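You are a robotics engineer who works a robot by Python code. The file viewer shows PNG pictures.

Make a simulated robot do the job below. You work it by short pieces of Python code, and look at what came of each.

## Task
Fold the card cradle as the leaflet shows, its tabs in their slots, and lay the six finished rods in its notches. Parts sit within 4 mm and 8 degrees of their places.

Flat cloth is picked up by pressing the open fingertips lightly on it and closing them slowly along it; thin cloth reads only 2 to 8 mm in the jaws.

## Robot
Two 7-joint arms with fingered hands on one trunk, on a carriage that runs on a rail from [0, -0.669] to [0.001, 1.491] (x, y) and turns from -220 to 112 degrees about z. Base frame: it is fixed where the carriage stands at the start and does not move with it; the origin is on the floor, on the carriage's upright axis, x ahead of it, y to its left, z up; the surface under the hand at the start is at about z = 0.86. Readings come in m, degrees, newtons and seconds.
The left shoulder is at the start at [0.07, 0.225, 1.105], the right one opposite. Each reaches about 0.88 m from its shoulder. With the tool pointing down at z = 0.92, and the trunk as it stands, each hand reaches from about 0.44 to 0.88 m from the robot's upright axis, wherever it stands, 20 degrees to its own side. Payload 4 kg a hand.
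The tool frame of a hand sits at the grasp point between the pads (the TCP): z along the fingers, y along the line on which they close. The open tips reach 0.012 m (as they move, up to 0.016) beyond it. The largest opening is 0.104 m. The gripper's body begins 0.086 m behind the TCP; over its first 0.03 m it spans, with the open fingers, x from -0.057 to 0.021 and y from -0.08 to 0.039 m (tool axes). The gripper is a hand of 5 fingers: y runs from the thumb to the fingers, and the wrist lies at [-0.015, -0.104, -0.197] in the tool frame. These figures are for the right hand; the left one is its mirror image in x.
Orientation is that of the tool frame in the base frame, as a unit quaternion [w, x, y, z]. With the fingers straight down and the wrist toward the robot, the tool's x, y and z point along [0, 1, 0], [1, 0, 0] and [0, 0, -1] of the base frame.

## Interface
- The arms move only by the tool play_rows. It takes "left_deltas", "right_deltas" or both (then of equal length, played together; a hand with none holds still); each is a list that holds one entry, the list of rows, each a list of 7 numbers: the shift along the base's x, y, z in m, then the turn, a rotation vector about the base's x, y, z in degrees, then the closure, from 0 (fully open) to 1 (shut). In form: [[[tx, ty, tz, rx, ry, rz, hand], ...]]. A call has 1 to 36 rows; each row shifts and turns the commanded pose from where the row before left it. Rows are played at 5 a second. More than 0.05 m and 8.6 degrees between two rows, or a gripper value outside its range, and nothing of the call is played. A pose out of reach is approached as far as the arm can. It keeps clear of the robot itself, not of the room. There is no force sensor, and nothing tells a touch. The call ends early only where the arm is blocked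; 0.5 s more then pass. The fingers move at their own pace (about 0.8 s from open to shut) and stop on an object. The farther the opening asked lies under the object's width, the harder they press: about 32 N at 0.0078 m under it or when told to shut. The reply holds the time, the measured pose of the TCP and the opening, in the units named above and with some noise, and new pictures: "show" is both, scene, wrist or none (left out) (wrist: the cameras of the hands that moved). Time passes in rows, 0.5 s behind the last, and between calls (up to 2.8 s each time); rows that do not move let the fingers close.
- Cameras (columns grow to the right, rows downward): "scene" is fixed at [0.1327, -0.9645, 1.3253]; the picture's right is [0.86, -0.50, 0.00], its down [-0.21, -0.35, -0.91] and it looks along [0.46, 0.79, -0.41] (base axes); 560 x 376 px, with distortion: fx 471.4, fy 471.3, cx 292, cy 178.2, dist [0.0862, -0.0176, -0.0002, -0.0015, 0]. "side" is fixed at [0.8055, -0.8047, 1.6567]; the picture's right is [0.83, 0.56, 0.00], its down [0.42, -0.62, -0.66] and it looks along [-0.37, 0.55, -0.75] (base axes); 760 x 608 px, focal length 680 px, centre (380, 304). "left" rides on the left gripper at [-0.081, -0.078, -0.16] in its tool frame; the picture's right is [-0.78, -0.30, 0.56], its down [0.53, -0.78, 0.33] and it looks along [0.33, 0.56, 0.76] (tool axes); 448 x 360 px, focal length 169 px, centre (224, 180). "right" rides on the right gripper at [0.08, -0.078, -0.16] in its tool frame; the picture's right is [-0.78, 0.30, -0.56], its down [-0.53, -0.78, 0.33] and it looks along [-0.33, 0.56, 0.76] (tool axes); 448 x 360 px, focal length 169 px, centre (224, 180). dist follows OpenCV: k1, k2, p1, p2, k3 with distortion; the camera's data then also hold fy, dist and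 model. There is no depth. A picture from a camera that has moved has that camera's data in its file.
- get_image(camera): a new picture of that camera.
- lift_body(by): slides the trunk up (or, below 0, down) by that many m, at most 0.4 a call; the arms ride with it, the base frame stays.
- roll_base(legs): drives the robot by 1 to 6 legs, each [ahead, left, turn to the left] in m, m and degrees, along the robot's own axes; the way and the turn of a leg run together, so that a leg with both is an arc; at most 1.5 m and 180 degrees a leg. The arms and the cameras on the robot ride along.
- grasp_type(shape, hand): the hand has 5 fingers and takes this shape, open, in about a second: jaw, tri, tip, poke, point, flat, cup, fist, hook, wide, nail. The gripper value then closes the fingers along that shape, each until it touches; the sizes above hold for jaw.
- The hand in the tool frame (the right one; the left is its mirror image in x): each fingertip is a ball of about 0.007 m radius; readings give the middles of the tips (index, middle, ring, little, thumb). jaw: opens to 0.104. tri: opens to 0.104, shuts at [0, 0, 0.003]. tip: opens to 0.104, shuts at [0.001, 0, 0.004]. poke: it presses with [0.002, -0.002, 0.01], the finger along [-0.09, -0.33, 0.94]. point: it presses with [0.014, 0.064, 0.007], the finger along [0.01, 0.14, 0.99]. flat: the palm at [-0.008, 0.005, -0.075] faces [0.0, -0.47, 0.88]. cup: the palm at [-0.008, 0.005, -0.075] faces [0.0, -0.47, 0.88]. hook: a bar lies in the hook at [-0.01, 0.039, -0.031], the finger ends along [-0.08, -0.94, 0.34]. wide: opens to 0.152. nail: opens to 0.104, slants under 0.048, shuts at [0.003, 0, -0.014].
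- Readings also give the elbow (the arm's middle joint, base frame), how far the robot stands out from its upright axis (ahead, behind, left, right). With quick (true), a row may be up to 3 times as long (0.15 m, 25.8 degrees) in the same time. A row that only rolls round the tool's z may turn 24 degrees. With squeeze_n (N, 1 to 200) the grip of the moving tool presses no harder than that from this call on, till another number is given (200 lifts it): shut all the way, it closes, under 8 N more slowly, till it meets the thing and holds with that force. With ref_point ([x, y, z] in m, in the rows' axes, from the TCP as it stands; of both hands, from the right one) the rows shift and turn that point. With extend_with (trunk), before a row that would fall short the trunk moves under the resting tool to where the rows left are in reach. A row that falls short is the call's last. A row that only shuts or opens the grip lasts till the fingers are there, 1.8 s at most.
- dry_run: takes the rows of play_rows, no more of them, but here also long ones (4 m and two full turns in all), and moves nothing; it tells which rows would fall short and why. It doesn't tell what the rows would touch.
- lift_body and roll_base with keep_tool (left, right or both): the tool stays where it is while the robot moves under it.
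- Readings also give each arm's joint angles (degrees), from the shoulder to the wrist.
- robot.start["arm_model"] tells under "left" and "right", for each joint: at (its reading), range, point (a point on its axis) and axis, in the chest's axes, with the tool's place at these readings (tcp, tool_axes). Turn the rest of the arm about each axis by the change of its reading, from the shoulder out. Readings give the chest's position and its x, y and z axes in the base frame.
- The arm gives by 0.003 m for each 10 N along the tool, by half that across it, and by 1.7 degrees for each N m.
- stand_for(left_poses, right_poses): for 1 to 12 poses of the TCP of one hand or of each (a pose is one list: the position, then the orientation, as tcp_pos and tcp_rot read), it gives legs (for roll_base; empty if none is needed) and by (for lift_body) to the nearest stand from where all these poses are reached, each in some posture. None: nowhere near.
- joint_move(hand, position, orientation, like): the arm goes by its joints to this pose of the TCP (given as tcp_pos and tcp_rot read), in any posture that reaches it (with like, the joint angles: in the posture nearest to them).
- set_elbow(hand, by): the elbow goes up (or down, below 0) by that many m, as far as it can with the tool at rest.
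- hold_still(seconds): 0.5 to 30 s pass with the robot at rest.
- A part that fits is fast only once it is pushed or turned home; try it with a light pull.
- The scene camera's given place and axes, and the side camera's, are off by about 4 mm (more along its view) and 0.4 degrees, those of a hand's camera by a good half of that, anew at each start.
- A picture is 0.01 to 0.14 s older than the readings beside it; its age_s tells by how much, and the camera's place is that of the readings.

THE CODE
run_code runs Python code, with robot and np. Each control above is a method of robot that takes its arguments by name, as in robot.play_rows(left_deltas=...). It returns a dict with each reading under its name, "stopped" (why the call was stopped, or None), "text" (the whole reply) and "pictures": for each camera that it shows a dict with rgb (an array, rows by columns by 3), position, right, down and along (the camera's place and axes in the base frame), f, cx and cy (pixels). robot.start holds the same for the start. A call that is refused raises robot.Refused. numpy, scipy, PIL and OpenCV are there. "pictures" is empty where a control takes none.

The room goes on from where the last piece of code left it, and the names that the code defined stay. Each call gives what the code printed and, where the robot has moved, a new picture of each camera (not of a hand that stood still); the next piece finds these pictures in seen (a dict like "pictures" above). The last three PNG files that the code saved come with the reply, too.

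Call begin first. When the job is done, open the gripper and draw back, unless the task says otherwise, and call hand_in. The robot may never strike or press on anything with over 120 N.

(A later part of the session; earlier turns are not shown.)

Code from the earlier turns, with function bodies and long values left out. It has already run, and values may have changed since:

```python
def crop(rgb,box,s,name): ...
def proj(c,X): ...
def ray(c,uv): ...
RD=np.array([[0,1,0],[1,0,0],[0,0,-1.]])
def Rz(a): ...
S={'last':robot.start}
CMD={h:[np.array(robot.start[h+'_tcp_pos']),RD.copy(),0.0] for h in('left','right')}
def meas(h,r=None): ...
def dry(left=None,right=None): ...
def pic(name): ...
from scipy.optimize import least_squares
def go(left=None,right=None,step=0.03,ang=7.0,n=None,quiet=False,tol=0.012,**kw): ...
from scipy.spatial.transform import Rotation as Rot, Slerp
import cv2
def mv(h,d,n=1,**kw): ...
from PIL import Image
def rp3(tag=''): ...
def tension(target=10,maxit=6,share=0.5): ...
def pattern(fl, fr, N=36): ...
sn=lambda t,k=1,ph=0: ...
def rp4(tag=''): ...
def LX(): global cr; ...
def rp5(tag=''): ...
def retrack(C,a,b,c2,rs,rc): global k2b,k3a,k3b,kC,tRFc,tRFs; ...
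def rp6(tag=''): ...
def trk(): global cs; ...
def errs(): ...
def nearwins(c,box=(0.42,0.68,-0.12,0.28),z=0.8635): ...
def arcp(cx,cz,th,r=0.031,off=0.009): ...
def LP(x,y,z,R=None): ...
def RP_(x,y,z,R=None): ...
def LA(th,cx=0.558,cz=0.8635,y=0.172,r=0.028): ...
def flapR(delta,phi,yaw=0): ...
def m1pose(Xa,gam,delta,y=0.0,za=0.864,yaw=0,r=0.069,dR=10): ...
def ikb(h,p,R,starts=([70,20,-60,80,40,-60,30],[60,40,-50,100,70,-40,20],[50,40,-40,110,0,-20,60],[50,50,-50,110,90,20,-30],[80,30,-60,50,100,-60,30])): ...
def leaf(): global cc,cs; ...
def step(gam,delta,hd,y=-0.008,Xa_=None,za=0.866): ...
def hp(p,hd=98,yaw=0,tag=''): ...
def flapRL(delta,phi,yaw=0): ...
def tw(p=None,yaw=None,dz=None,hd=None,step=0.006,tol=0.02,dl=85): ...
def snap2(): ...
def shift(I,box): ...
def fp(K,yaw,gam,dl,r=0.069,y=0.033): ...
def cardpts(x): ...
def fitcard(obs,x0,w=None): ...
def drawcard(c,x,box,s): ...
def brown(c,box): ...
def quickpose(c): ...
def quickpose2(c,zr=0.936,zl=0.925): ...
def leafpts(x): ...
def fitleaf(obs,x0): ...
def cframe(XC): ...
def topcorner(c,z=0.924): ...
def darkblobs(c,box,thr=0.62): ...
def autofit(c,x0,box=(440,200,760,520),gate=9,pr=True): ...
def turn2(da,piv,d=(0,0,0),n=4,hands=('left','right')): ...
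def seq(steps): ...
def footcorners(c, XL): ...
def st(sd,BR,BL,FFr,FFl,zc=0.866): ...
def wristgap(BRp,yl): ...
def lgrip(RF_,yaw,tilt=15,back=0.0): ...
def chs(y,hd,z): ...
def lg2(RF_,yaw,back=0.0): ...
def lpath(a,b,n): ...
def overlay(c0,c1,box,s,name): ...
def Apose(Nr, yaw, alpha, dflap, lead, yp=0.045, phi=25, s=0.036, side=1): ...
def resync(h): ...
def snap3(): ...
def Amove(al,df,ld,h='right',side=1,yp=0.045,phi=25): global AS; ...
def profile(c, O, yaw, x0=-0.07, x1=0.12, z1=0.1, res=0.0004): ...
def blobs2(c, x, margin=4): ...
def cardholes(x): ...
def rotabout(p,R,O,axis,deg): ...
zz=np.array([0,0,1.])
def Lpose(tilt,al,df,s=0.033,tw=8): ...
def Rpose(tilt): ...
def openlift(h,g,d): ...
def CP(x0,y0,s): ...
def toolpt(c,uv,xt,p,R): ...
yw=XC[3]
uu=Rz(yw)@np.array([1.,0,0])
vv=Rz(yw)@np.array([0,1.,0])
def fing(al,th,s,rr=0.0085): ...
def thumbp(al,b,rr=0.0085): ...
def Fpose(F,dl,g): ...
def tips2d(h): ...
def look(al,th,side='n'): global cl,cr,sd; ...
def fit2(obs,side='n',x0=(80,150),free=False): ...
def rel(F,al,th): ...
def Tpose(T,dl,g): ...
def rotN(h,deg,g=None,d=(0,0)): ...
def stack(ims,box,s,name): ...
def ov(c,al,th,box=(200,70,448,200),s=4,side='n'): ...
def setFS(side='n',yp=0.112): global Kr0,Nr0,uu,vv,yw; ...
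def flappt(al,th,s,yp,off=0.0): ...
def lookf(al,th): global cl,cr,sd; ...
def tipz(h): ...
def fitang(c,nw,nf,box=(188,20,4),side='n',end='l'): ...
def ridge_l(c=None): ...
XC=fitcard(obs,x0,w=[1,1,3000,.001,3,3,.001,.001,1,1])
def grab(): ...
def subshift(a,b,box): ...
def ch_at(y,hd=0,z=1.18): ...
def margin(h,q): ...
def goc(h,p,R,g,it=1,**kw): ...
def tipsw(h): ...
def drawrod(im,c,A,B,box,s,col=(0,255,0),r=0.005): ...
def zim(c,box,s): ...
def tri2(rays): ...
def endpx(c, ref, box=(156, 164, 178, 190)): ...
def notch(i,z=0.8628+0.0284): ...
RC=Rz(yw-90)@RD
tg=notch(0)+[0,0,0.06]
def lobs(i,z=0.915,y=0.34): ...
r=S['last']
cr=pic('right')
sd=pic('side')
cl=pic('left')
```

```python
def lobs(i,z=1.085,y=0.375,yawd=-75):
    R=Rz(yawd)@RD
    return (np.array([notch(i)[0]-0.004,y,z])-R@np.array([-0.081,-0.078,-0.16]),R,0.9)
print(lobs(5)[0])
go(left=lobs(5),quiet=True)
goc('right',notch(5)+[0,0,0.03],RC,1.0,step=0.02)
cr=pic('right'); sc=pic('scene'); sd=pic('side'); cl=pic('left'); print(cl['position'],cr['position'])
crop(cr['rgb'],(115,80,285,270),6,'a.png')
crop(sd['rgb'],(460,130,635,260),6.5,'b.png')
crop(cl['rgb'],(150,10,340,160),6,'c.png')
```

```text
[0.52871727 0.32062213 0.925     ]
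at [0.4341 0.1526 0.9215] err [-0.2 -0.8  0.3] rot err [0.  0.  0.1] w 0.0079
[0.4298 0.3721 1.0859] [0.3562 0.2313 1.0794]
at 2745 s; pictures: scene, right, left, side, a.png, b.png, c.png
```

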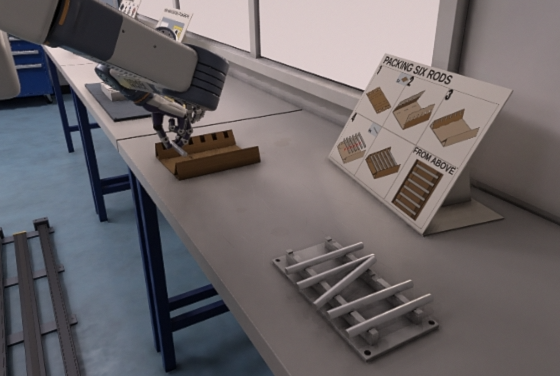

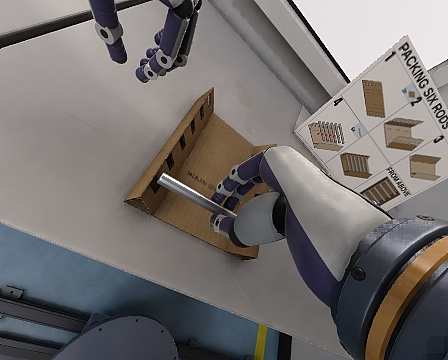

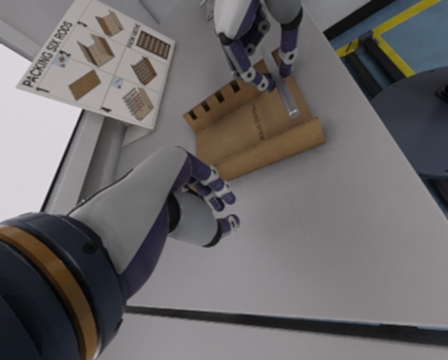

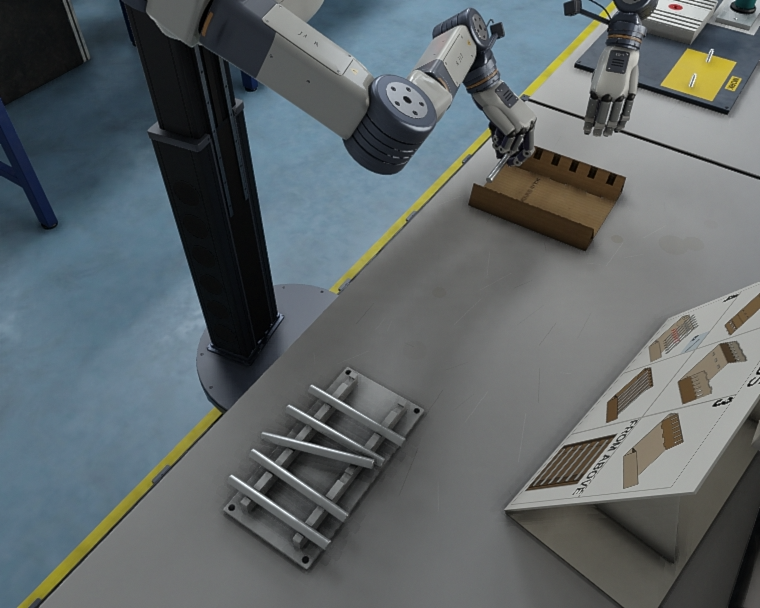

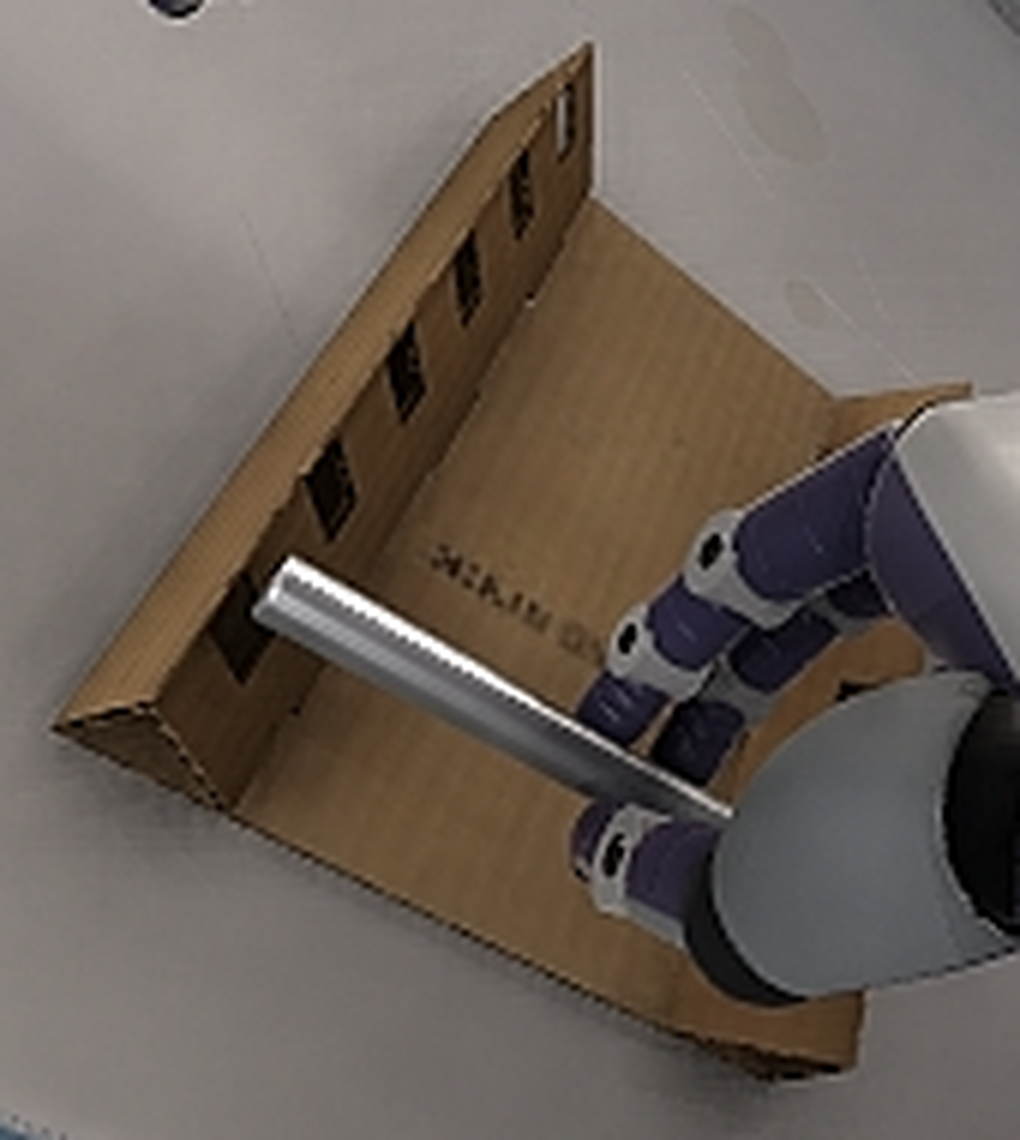

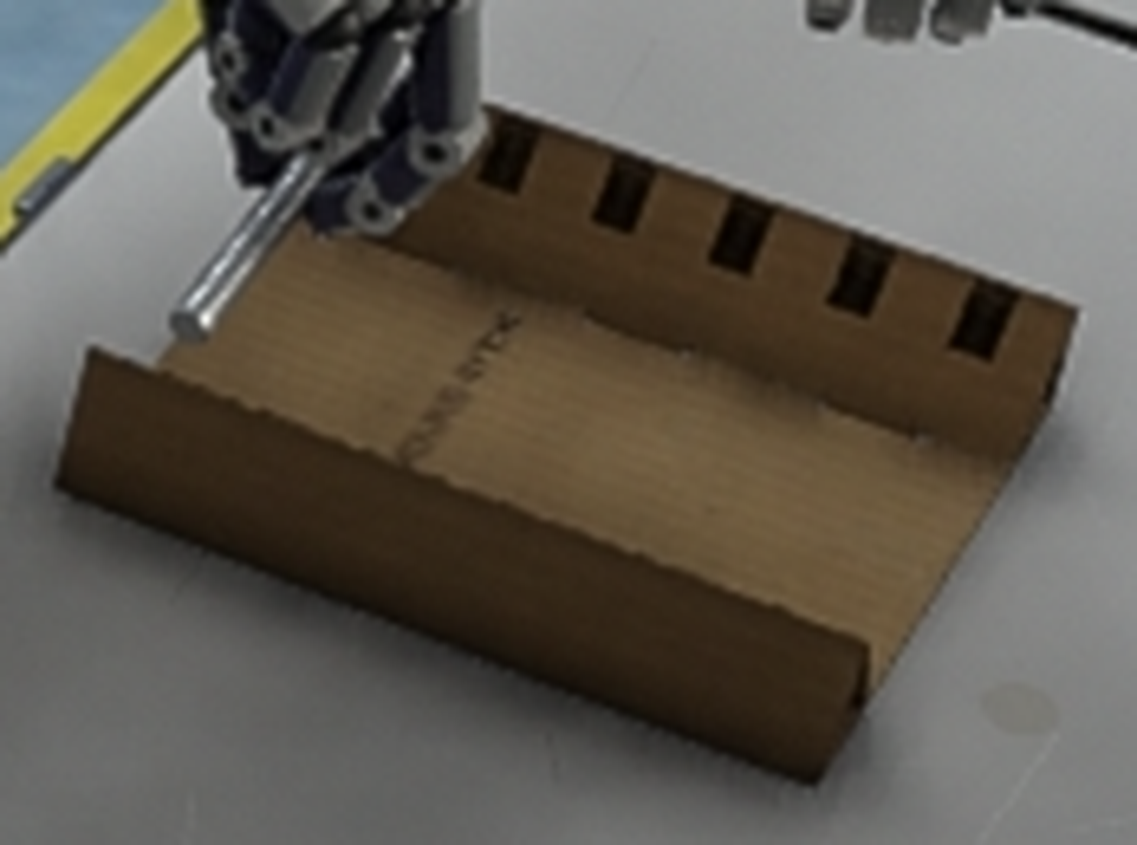

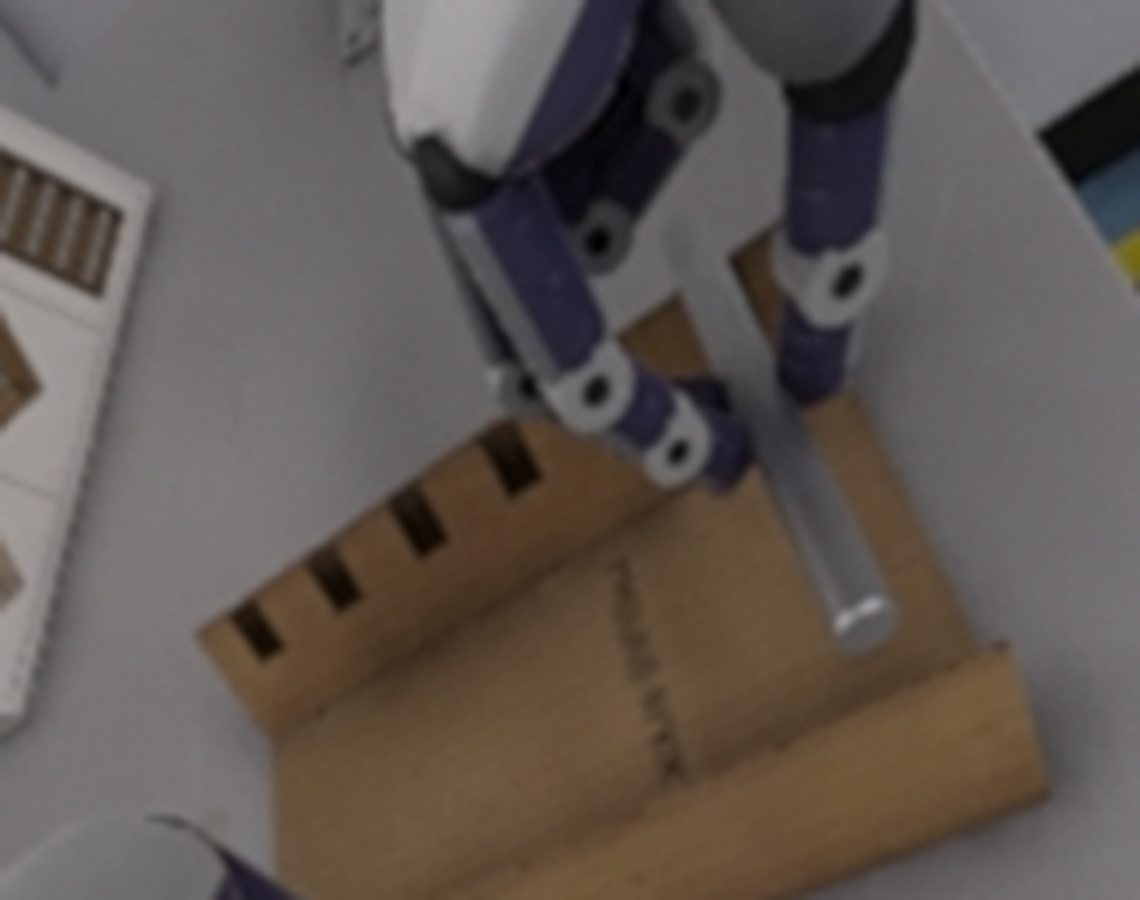

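```python
import copy
def corr(c,v):
    c2=dict(c); Rc_=np.array([c['right'],c['down'],c['along']],float)  # rows
    Rn=Rot.from_rotvec(np.radians(v[:3])).as_matrix()@Rc_
    c2['right'],c2['down'],c2['along']=Rn[0],Rn[1],Rn[2]
    c2['position']=np.array(c['position'])+Rc_.T@(np.array(v[3:6])/1000)
    return c2
WIN=dict(y0=0.023,dy=0.035,w=0.013,s1=0.021,t=0.0015)
def cpts(x,W=WIN):
    q=cardpts(x); v=(q['Kl']-q['Kr']); v/=np.linalg.norm(v)
    for sdn,H_,F_ in (('n',q['NWr'],q['NFr']),('f',q['FWr'],q['FFr'])):
        d=(F_-H_)/np.linalg.norm(F_-H_); n=np.cross(v,d); n*=np.sign(n[2])
        for i in range(6):
            for e,sg in (('r',-1),('l',1)):
                b=H_+v*(W['y0']+W['dy']*i+sg*W['w']/2)+n*W['t']
                q[f'{sdn}{i}{e}']=b+d*W['s1']; q[f'{sdn}{i}{e}t']=b
    return q
mR=CP(115,80,6); mS=CP(460,130,6.5); mL=CP(150,10,6)
OB={'right':(cr,[(k,mR(*u)) for k,u in dict(Kl=(57,724),FWl=(155,706),FFl=(228,806),FWr=(589,45),Kr=(497,116),FFr=(593,197),NFr=(834,398),NWr=(970,384),NWl=(855,1064),Nl=(772,1076),NFl=(672,1030),f5l=(243,683),f4l=(335,541),f4r=(359,497),f3l=(406,423),f3r=(428,390),f2l=(467,326),f2r=(483,300),f1l=(522,238),f1r=(535,213)).items()]),
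'side':(sd,[(k,mS(*u)) for k,u in dict(Nl=(58,484),NWl=(90,348),NWr=(867,646),Nr=(816,783),FWr=(1078,310),FFr=(1012,468),f4l=(481,180),f4r=(519,194),f3l=(594,220),f3r=(633,235),f2l=(709,262),f2r=(749,277),f1l=(829,303),f1r=(869,319),f0l=(951,346),f0r=(993,362)).items()]),
'left':(cl,[(k,mL(*u)) for k,u in dict(NWr=(196,634),NFr=(274,738),NFl=(855,391),FWl=(1010,645),Kl=(1050,795),n0r=(261,663),n0l=(286,645),n1r=(338,614),n1l=(362,595),n2r=(421,558),n2l=(448,538),n3r=(513,498),n3l=(543,477)).items()])}
names=list(OB)
def unpack(z):
    x=np.array(XC); x[0]+=z[0]/1000; x[1]+=z[1]/1000; x[3]+=z[2]; x[4]=0; x[5]=0; x[6:10]=z[3:7]
    W=dict(WIN); W['y0']+=z[7]/1000; W['dy']+=z[8]/1000; W['w']+=z[9]/1000; W['s1']+=z[10]/1000
    return x,W,{n:z[11+6*j:17+6*j] for j,n in enumerate(names)}
def fres(z):
    x,W,cv=unpack(z); q=cpts(x,W); out=[]
    for n in names:
        c=corr(OB[n][0],cv[n]); out+= [proj(c,q[k])-np.array(u) for k,u in OB[n][1]]
    pr_=[cv[n]/np.array([.4,.4,.4,3,3,3])*0.5 for n in names]
    return np.r_[np.concatenate(out),np.concatenate(pr_)]
s=least_squares(fres,np.r_[0,0,0,105,135,105,135,0,0,0,0,np.zeros(18)])
XB,WB,CV=unpack(s.x); print(np.round(XB,4),WB,{k:np.round(v,2) for k,v in CV.items()}); print(np.round(s.fun[:-18].reshape(-1,2),1).tolist())
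```

```text
[  0.6296   0.2481   0.863   91.3935   0.       0.     105.334  133.4444
 106.6212 131.7863] {'y0': np.float64(0.022144649750895286), 'dy': np.float64(0.035356824548545135), 'w': np.float64(0.01172682055862754), 's1': np.float64(0.019167752597827055), 't': 0.0015} {'right': array([ 0.01, -0.23, -0.38, -0.7 ,  2.57, -0.78]), 'side': array([ 0.01,  0.02,  0.04, -0.2 ,  0.59, -3.6 ]), 'left': array([-0.05, -0.31,  0.43, -2.56,  2.05, -3.3 ])}
[[-0.2, 0.6], [0.0, -0.4], [0.4, 0.5], [0.4, 0.8], [-0.5, 0.7], [-0.5, -1.5], [1.5, 0.0], [-0.2, -0.0], [-0.5, 0.1], [-0.5, 0.6], [-0.0, -0.4], [0.5, -0.1], [-0.2, -0.1], [0.0, 0.3], [0.0, -0.0], [-0.1, -0.3], [0.0, -0.3], [0.4, -0.9], [-0.5, 0.3], [-0.0, 0.2], [-0.4, 0.1], [-0.1, -0.2], [0.3, -0.3], [0.1, 0.4], [0.1, 0.7], [0.4, -0.4], [-0.4, -0.0], [-0.4, -0.1], [-0.1, 0.1], [-0.2, -0.2], [0.2, -0.0], [0.1, -0.2], [0.1, 0.2], [0.1, -0.1], [0.1, 0.2], [-0.1, -0.1], [0.3, 0.4], [-0.9, 0.2], [0.0, -1.1], [-0.3, -0.1], [0.1, 0.4], [0.0, -0.1], [-0.0, 0.3], [-0.1, -0.2], [0.4, 0.1], [-0.0, 0.1], [0.4, 0.2], [-0.1, 0.1], [0.3, 0.0]]
at 2745 s; pictures: none, as the robot has not moved
```

```python
XC=np.array(XB); WIN=WB; setFS('n'); RC=Rz(yw-90)@RD
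QC=cpts(XC,WIN)
def notch(i,z=None):
    c=(QC[f'n{i}r']+QC[f'n{i}l']+QC[f'f{i}r']+QC[f'f{i}l'])/4
    c2=(QC['Kr']+QC['Nr'])/2; c=c-uu*((c-c2)@uu)
    c[2]=c[2]+0.005 if z is None else z; return c
print(np.round([notch(i) for i in range(6)],4))
def incard(X,i=None):
    d=np.array(X)-QC['Nr']; 
    o=np.array([d@uu,d@vv,d[2]])
    if i is not None: o[1]-=WIN['y0']+WIN['dy']*i
    return np.round(o*1000,1)
print('supports',incard(QC['n5r']),incard(QC['f5r']),'ridges',incard(QC['NWr']),incard(QC['FWr']))
def rodends(z):
    d=Rz(z[3])@np.array([np.cos(np.radians(z[4])),0,np.sin(np.radians(z[4]))]); c=np.array(z[:3]); return c+d*z[5]/2,c-d*z[5]/2
def rodres(z,obs):
    A,B=rodends(z); out=[]
    for c,kind,uv,w in obs:
        uv=np.array(uv)
        if kind in 'AB': out+=list(w*(proj(c,A if kind=='A' else B)-uv))
        else:
            o=np.array(c['position']); d=np.array(ray(c,uv)); d/=np.linalg.norm(d); e=(A-B)/np.linalg.norm(A-B); n=np.cross(d,e); n/=np.linalg.norm(n)
            dist=(A-o)@n; sc_=c['f']/np.linalg.norm((A+B)/2-o)
            out.append(w*sc_*((abs(dist)-z[6]) if kind=='e' else dist))
    return np.array(out)
def fitrod(obs,z0,wl=1e3,wr=1e3):
    s=least_squares(lambda z:np.r_[rodres(z,obs),wl*(z[5]-z0[5]),wr*(z[6]-z0[6])],z0,x_scale=[.001,.001,.001,1,1,.001,.001])
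    print('rod',np.round(s.x[:3],4),np.round(s.x[3:5],1),np.round(s.x[5:],4),'res',np.round(s.fun[:-2],1)); return s.x
cR,cS,cL=corr(cr,CV['right']),corr(sd,CV['side']),corr(cl,CV['left'])
ob=[(cR,'A',mR(272,585),1),(cR,'e',mR(300,562),1),(cR,'e',mR(560,714),1),(cR,'e',mR(725,810),1),(cR,'e',mR(275,627),1),(cR,'e',mR(570,789),1),
    (cS,'B',mS(189,324),1),(cS,'c',mS(300,176),1),(cL,'A',mL(866,625),1),(cL,'B',mL(688,225),0.3),(cL,'c',mL(735,335),1)]
zr=fitrod(ob,np.r_[notch(5)+[0,0,0.028],91,0,0.15,0.005],wl=100,wr=100)
A,B=rodends(zr); print(incard(A,5),incard(B,5),'tcp',incard(meas('right')[0],5))
```

```text
[[0.6096 0.1571 0.8928]
 [0.5743 0.1563 0.8928]
 [0.539  0.1554 0.8928]
 [0.5036 0.1545 0.8928]
 [0.4683 0.1537 0.8928]
 [0.4329 0.1528 0.8928]]
supports [ 22.3 193.1  24.9] [157.7 193.1  24.7] ridges [11.1  0.  40.5] [169.    0.   40.2]
rod [0.4334 0.1525 0.9188] [92.8  0.6] [0.1476 0.0054] res [ 0.4  0.1 -0.  -0.3 -0.4  0.3  0.4 -0.5 -0.1  0.2  1.   0.3  0.4  0.8
 -0.4]
[163.9   1.3  56.6] [16.4 -2.3 55.1] tcp [90.3 -1.2 58.5]
at 2745 s; pictures: none, as the robot has not moved
```

```python
def mvc(d=(0,0,0),dyaw=0,dpitch=0,n=2,g=None,**kw):
    # shift in card axes (mm) and turn about the TCP
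    p,R,g0=CMD['right']
    R2_=Rz(dyaw)@Rot.from_rotvec(-vv*np.radians(dpitch)).as_matrix()@R
    go(right=(p+(uu*d[0]+vv*d[1]+zz*d[2])/1000,R2_,g0 if g is None else g),n=n,quiet=True,**kw)
    r=S['last']; print('tcp',incard(meas('right')[0],NI),'w',r['right_gripper_width'],'err',errs()[1])
NI=5
def shots(zr=None):
    global cr,cl,sd,cR,cS,cL
    cr,cl,sd=pic('right'),pic('left'),pic('side'); cR,cS,cL=corr(cr,CV['right']),corr(sd,CV['side']),corr(cl,CV['left'])
def winpoly(im,c,sdn,i,box,s,col=(255,0,0)):
    u=lambda X:tuple(int(round(v)) for v in (proj(c,X)+0.5-np.array(box[:2]))*s)
    cv2.polylines(im,[np.array([u(QC[f'{sdn}{i}{e}']) for e in ('r','l','lt','rt')])],True,col,1)
def boxof(c,X,w,h):
    u=proj(c,X); x0=int(round(u[0]-w/2)); y0=int(round(u[1]-h/2)); return (x0,y0,x0+w,y0+h)
BX={}
def views3(i,ends=None,wins=True):
    cen=notch(i)
    for c,nm,X,w,h,s,key in ((cR,'a.png',cen+uu*0.04,110,90,10,'r'),(cL,'c.png',cen,110,110,9,'l'),(cS,'b.png',cen,90,90,11,'s')):
        box=boxof(c,X,w,h); im=zim(c,box,s); BX[key]=CP(box[0],box[1],s)
        if wins:
            for sdn in 'nf': winpoly(im,c,sdn,i,box,s)
        if ends is not None: drawrod(im,c,ends[0],ends[1],box,s,r=0.0053)
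        Image.fromarray(im).save(nm)
mvc((0.4,0.5,-11),dyaw=-1.4,n=3)
shots(); views3(5)
```

```text
tcp [91.7 -0.5 46.1] w 0.0079 err [-2.3 -0.8 -1.9]
at 2746 s; pictures: scene, right, side, a.png, c.png, b.png
```

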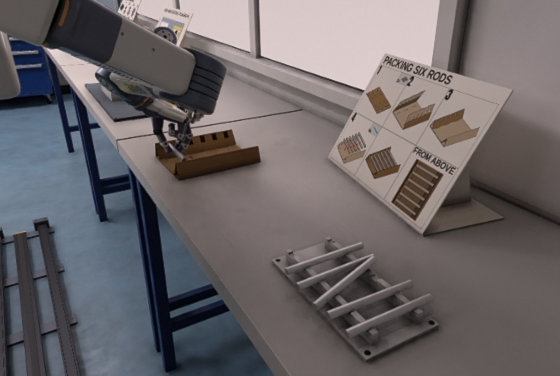

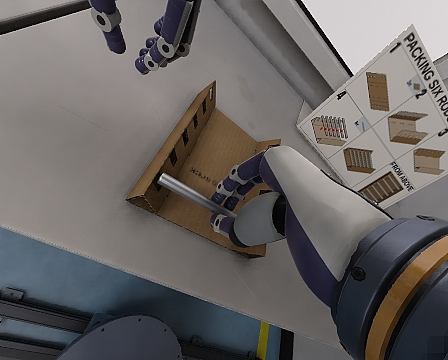

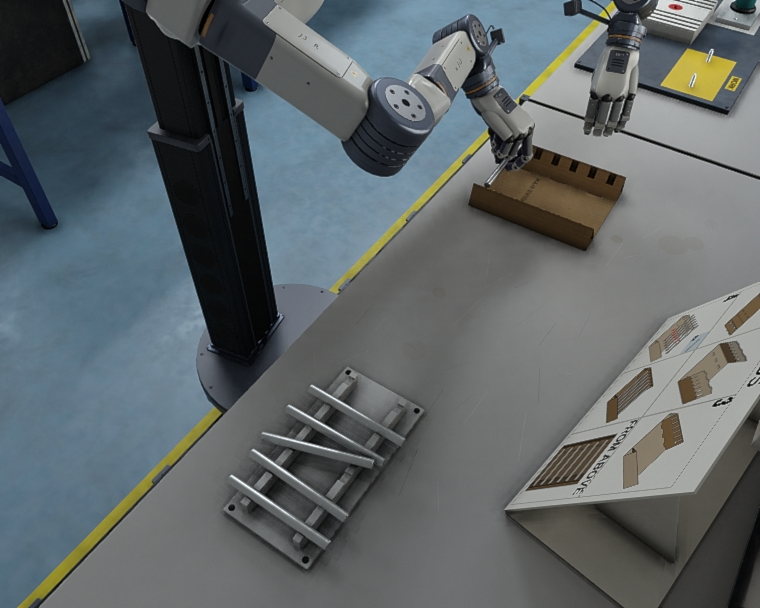

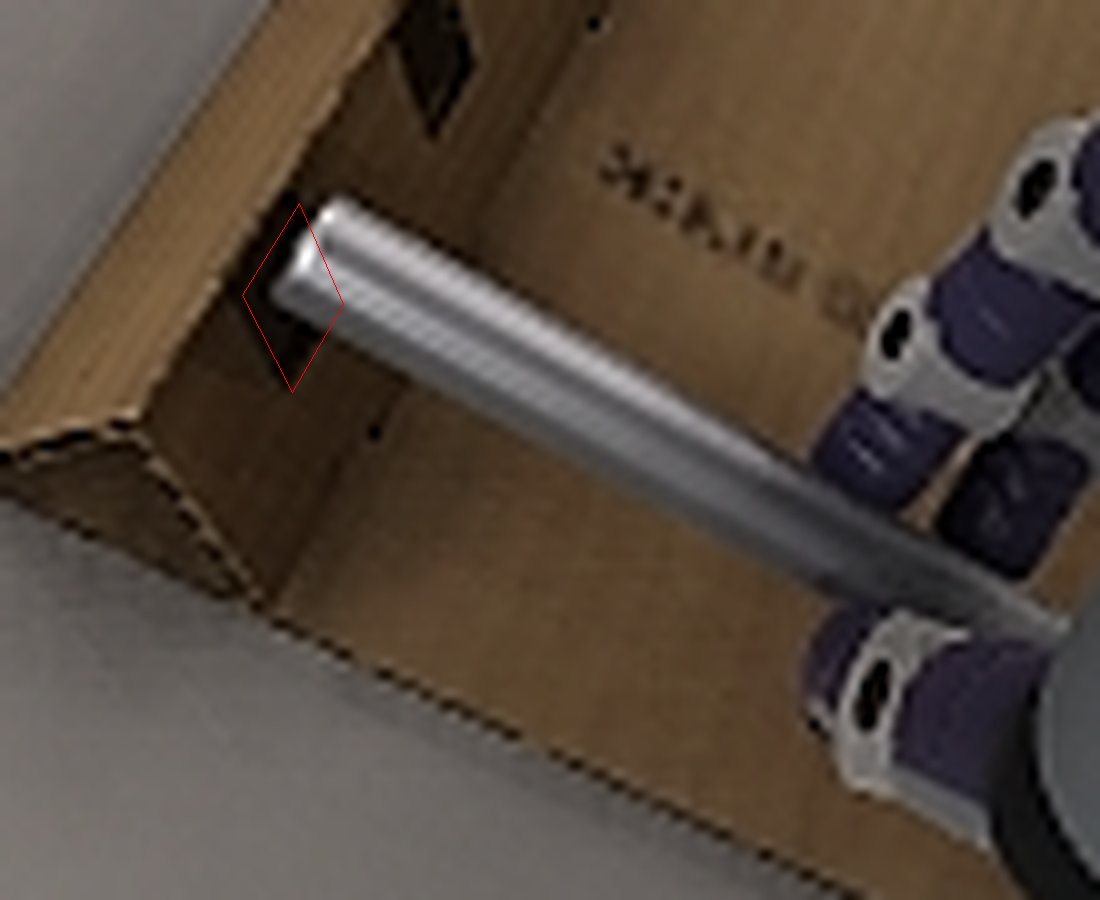

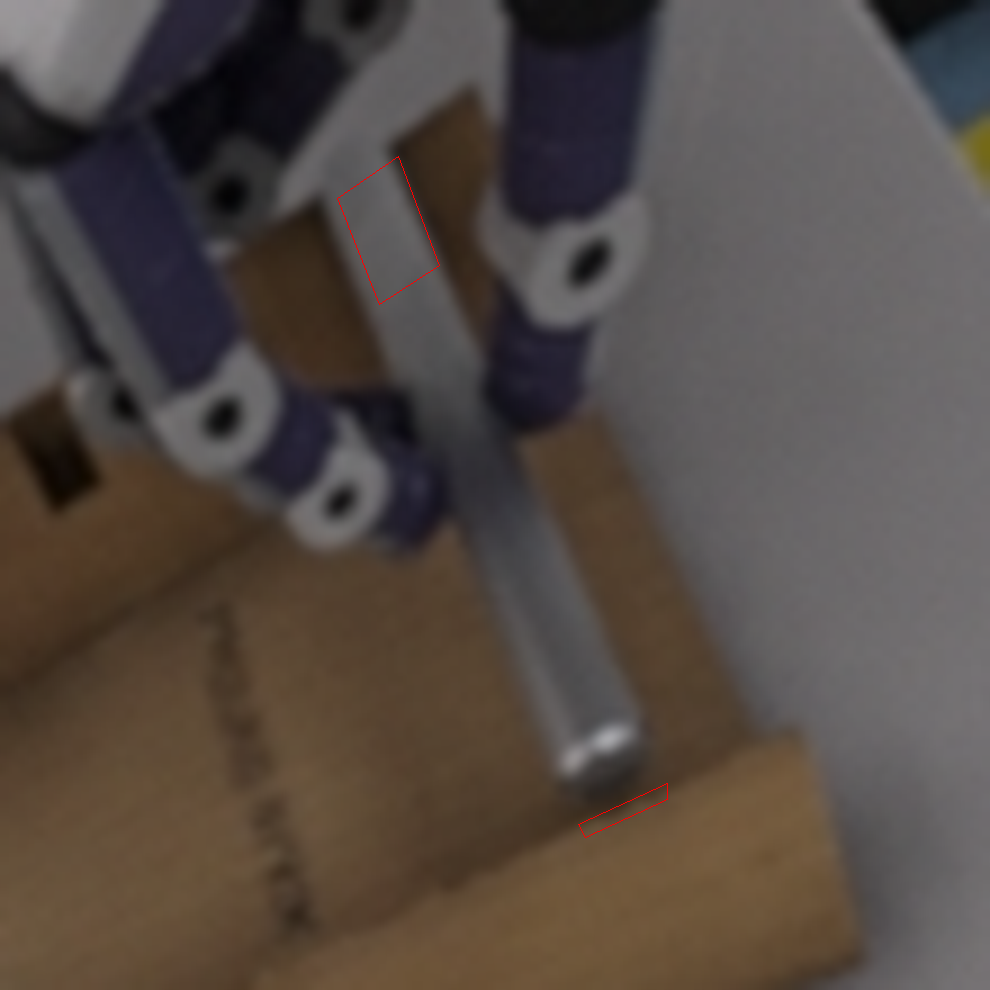

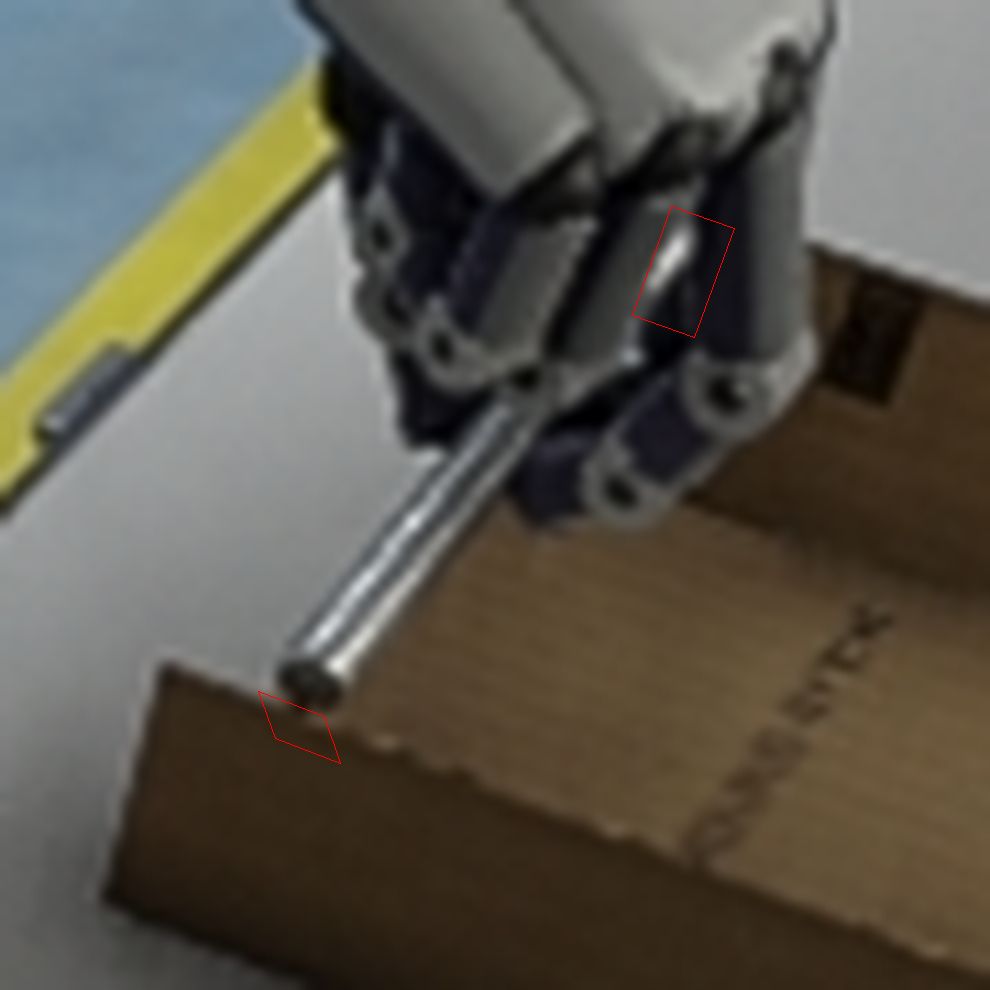

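```python
r_,l_,s_=BX['r'],BX['l'],BX['s']
ob=[(cR,'A',r_(300,247),1),(cR,'e',r_(350,201),1),(cR,'e',r_(790,455),1),(cR,'e',r_(1050,615),1),(cR,'e',r_(300,322),1),(cR,'e',r_(810,596),1),
    (cS,'B',s_(311,683),1),(cS,'c',s_(505,430),1),(cL,'A',l_(603,757),1),(cL,'B',l_(345,145),0.3),(cL,'e',l_(325,205),1),(cL,'e',l_(392,155),1),(cL,'e',l_(388,365),1),(cL,'e',l_(470,325),1),(cL,'e',l_(470,560),1),(cL,'e',l_(555,510),1)]
zr=fitrod(ob,np.r_[notch(5)+[0,0,0.014],91,0,0.15,0.005],wl=100,wr=100)
A,B=rodends(zr); print(incard(A,5),incard(B,5),'tcp',incard(meas('right')[0],5))
```

```text
rod [0.433  0.1527 0.9079] [92.1  1.3] [0.1496 0.0061] res [ 0.6  0.1 -0.1 -0.2 -1.2  0.3  0.3 -0.4  0.1  0.3  1.1  0.5  0.5  1.2
  0.5 -0.1  0.6 -0.1  0.4 -0.1]
[165.1   0.8  46.5] [15.6 -1.  43.2] tcp [91.7 -0.5 46.1]
at 2746 s; pictures: none, as the robot has not moved
```

```python
mvc((0,0,-4),dyaw=-0.6); mvc((0,0,-4)); mvc((0,0,-3))
shots(); views3(5)
```

```text
tcp [91.  -2.4 43.7] w 0.0079 err [-0.4 -1.4 -0.3]
tcp [90.9 -2.2 38.7] w 0.0079 err [-0.6 -1.5 -1.3]
tcp [91.2 -1.8 36.7] w 0.008 err [-1.  -1.2 -0.3]
at 2748 s; pictures: scene, right, side, a.png, c.png, b.png
```

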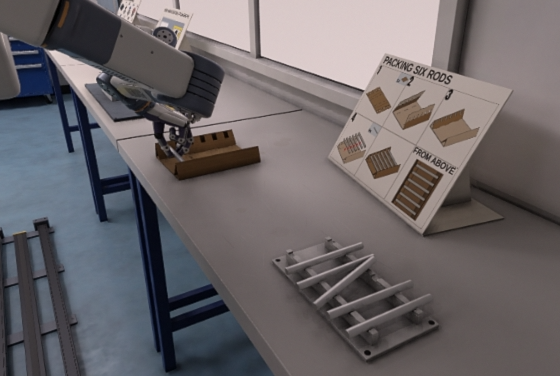

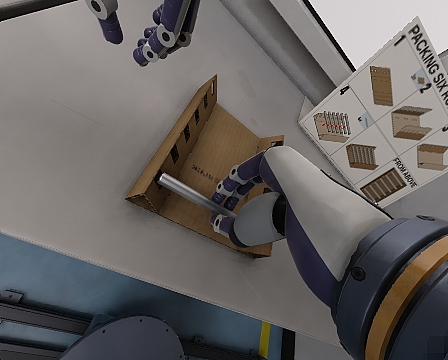

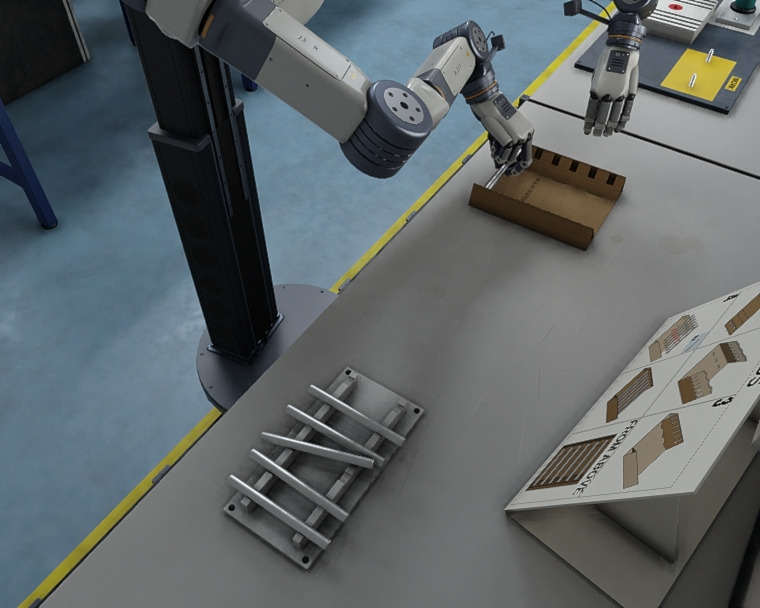

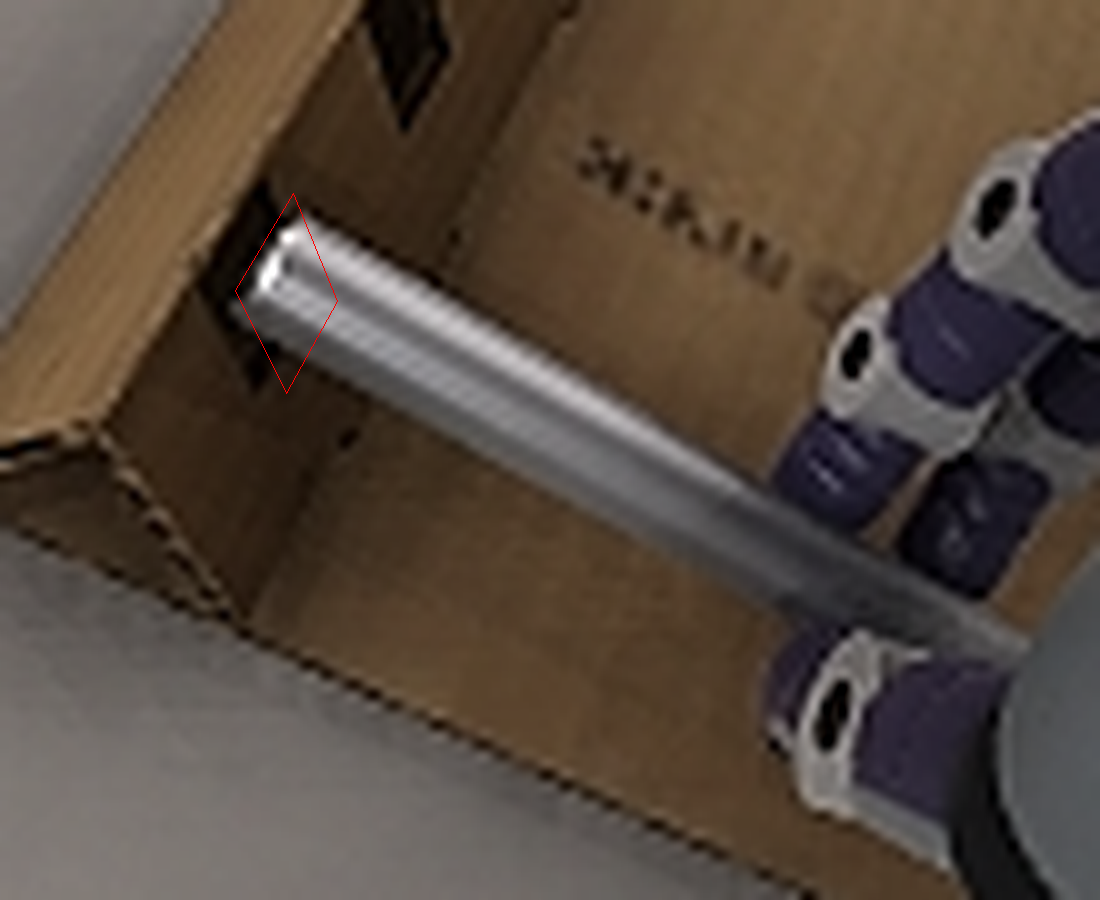

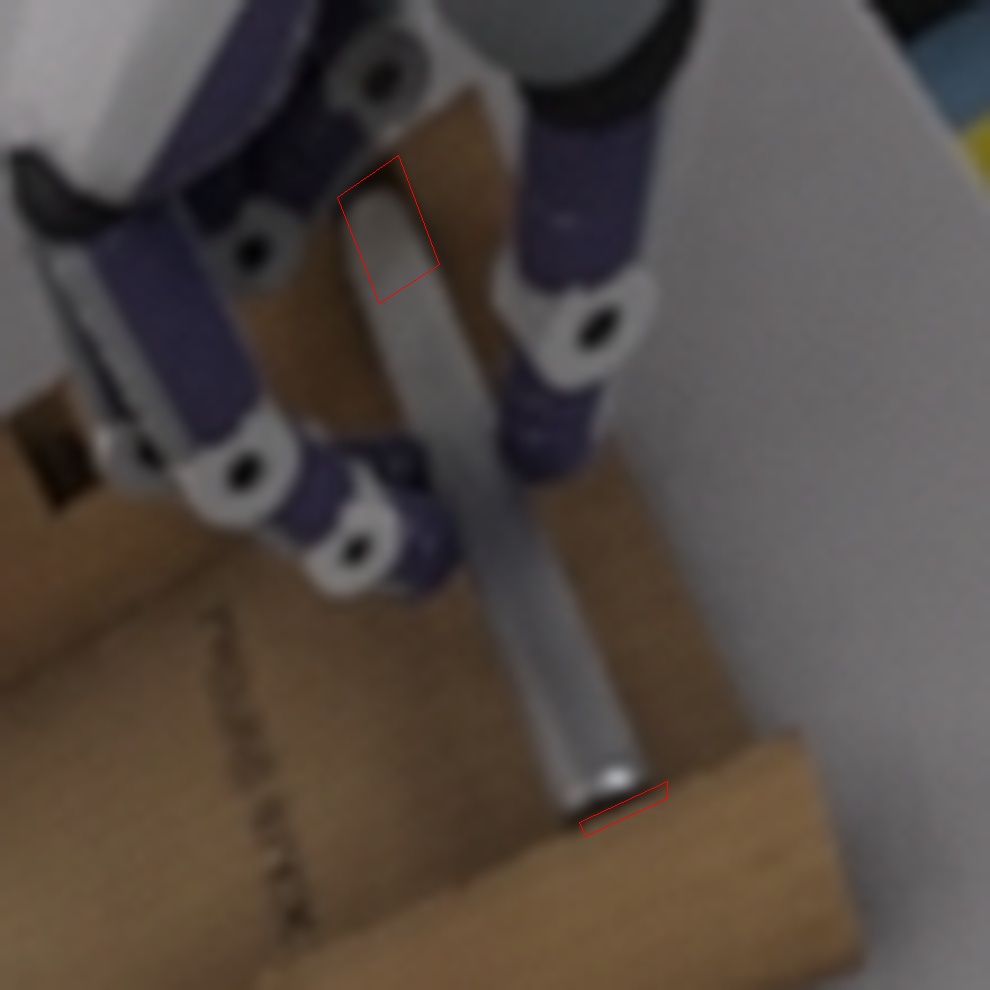

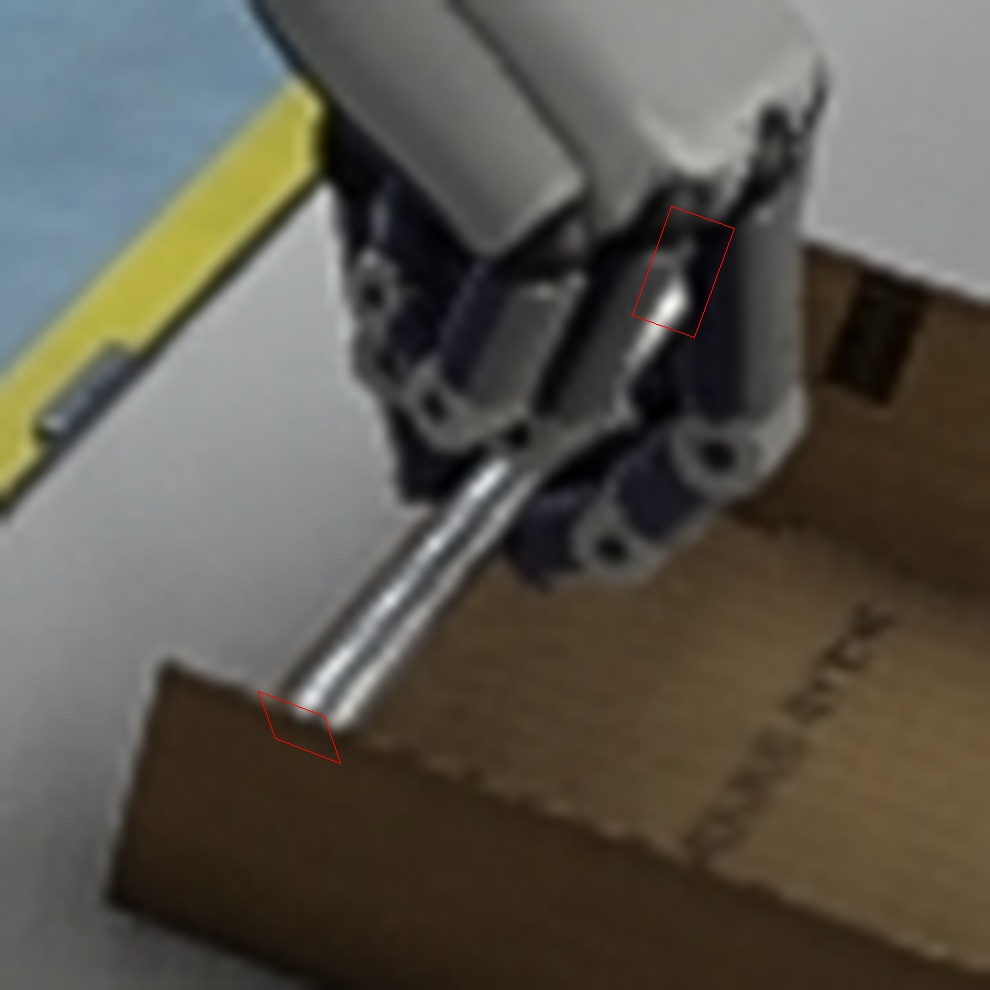

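```python
mvc((0,1.0,-2.5)); mvc((0,0,-2.5))
shots(); views3(5)
```

```text
tcp [90.4 -1.1 33.8] w 0.008 err [-0.7 -2.  -0.7]
tcp [90.2 -0.4 31.7] w 0.008 err [-1.4 -2.2 -0.3]
at 2750 s; pictures: scene, right, side, a.png, c.png, b.png
```

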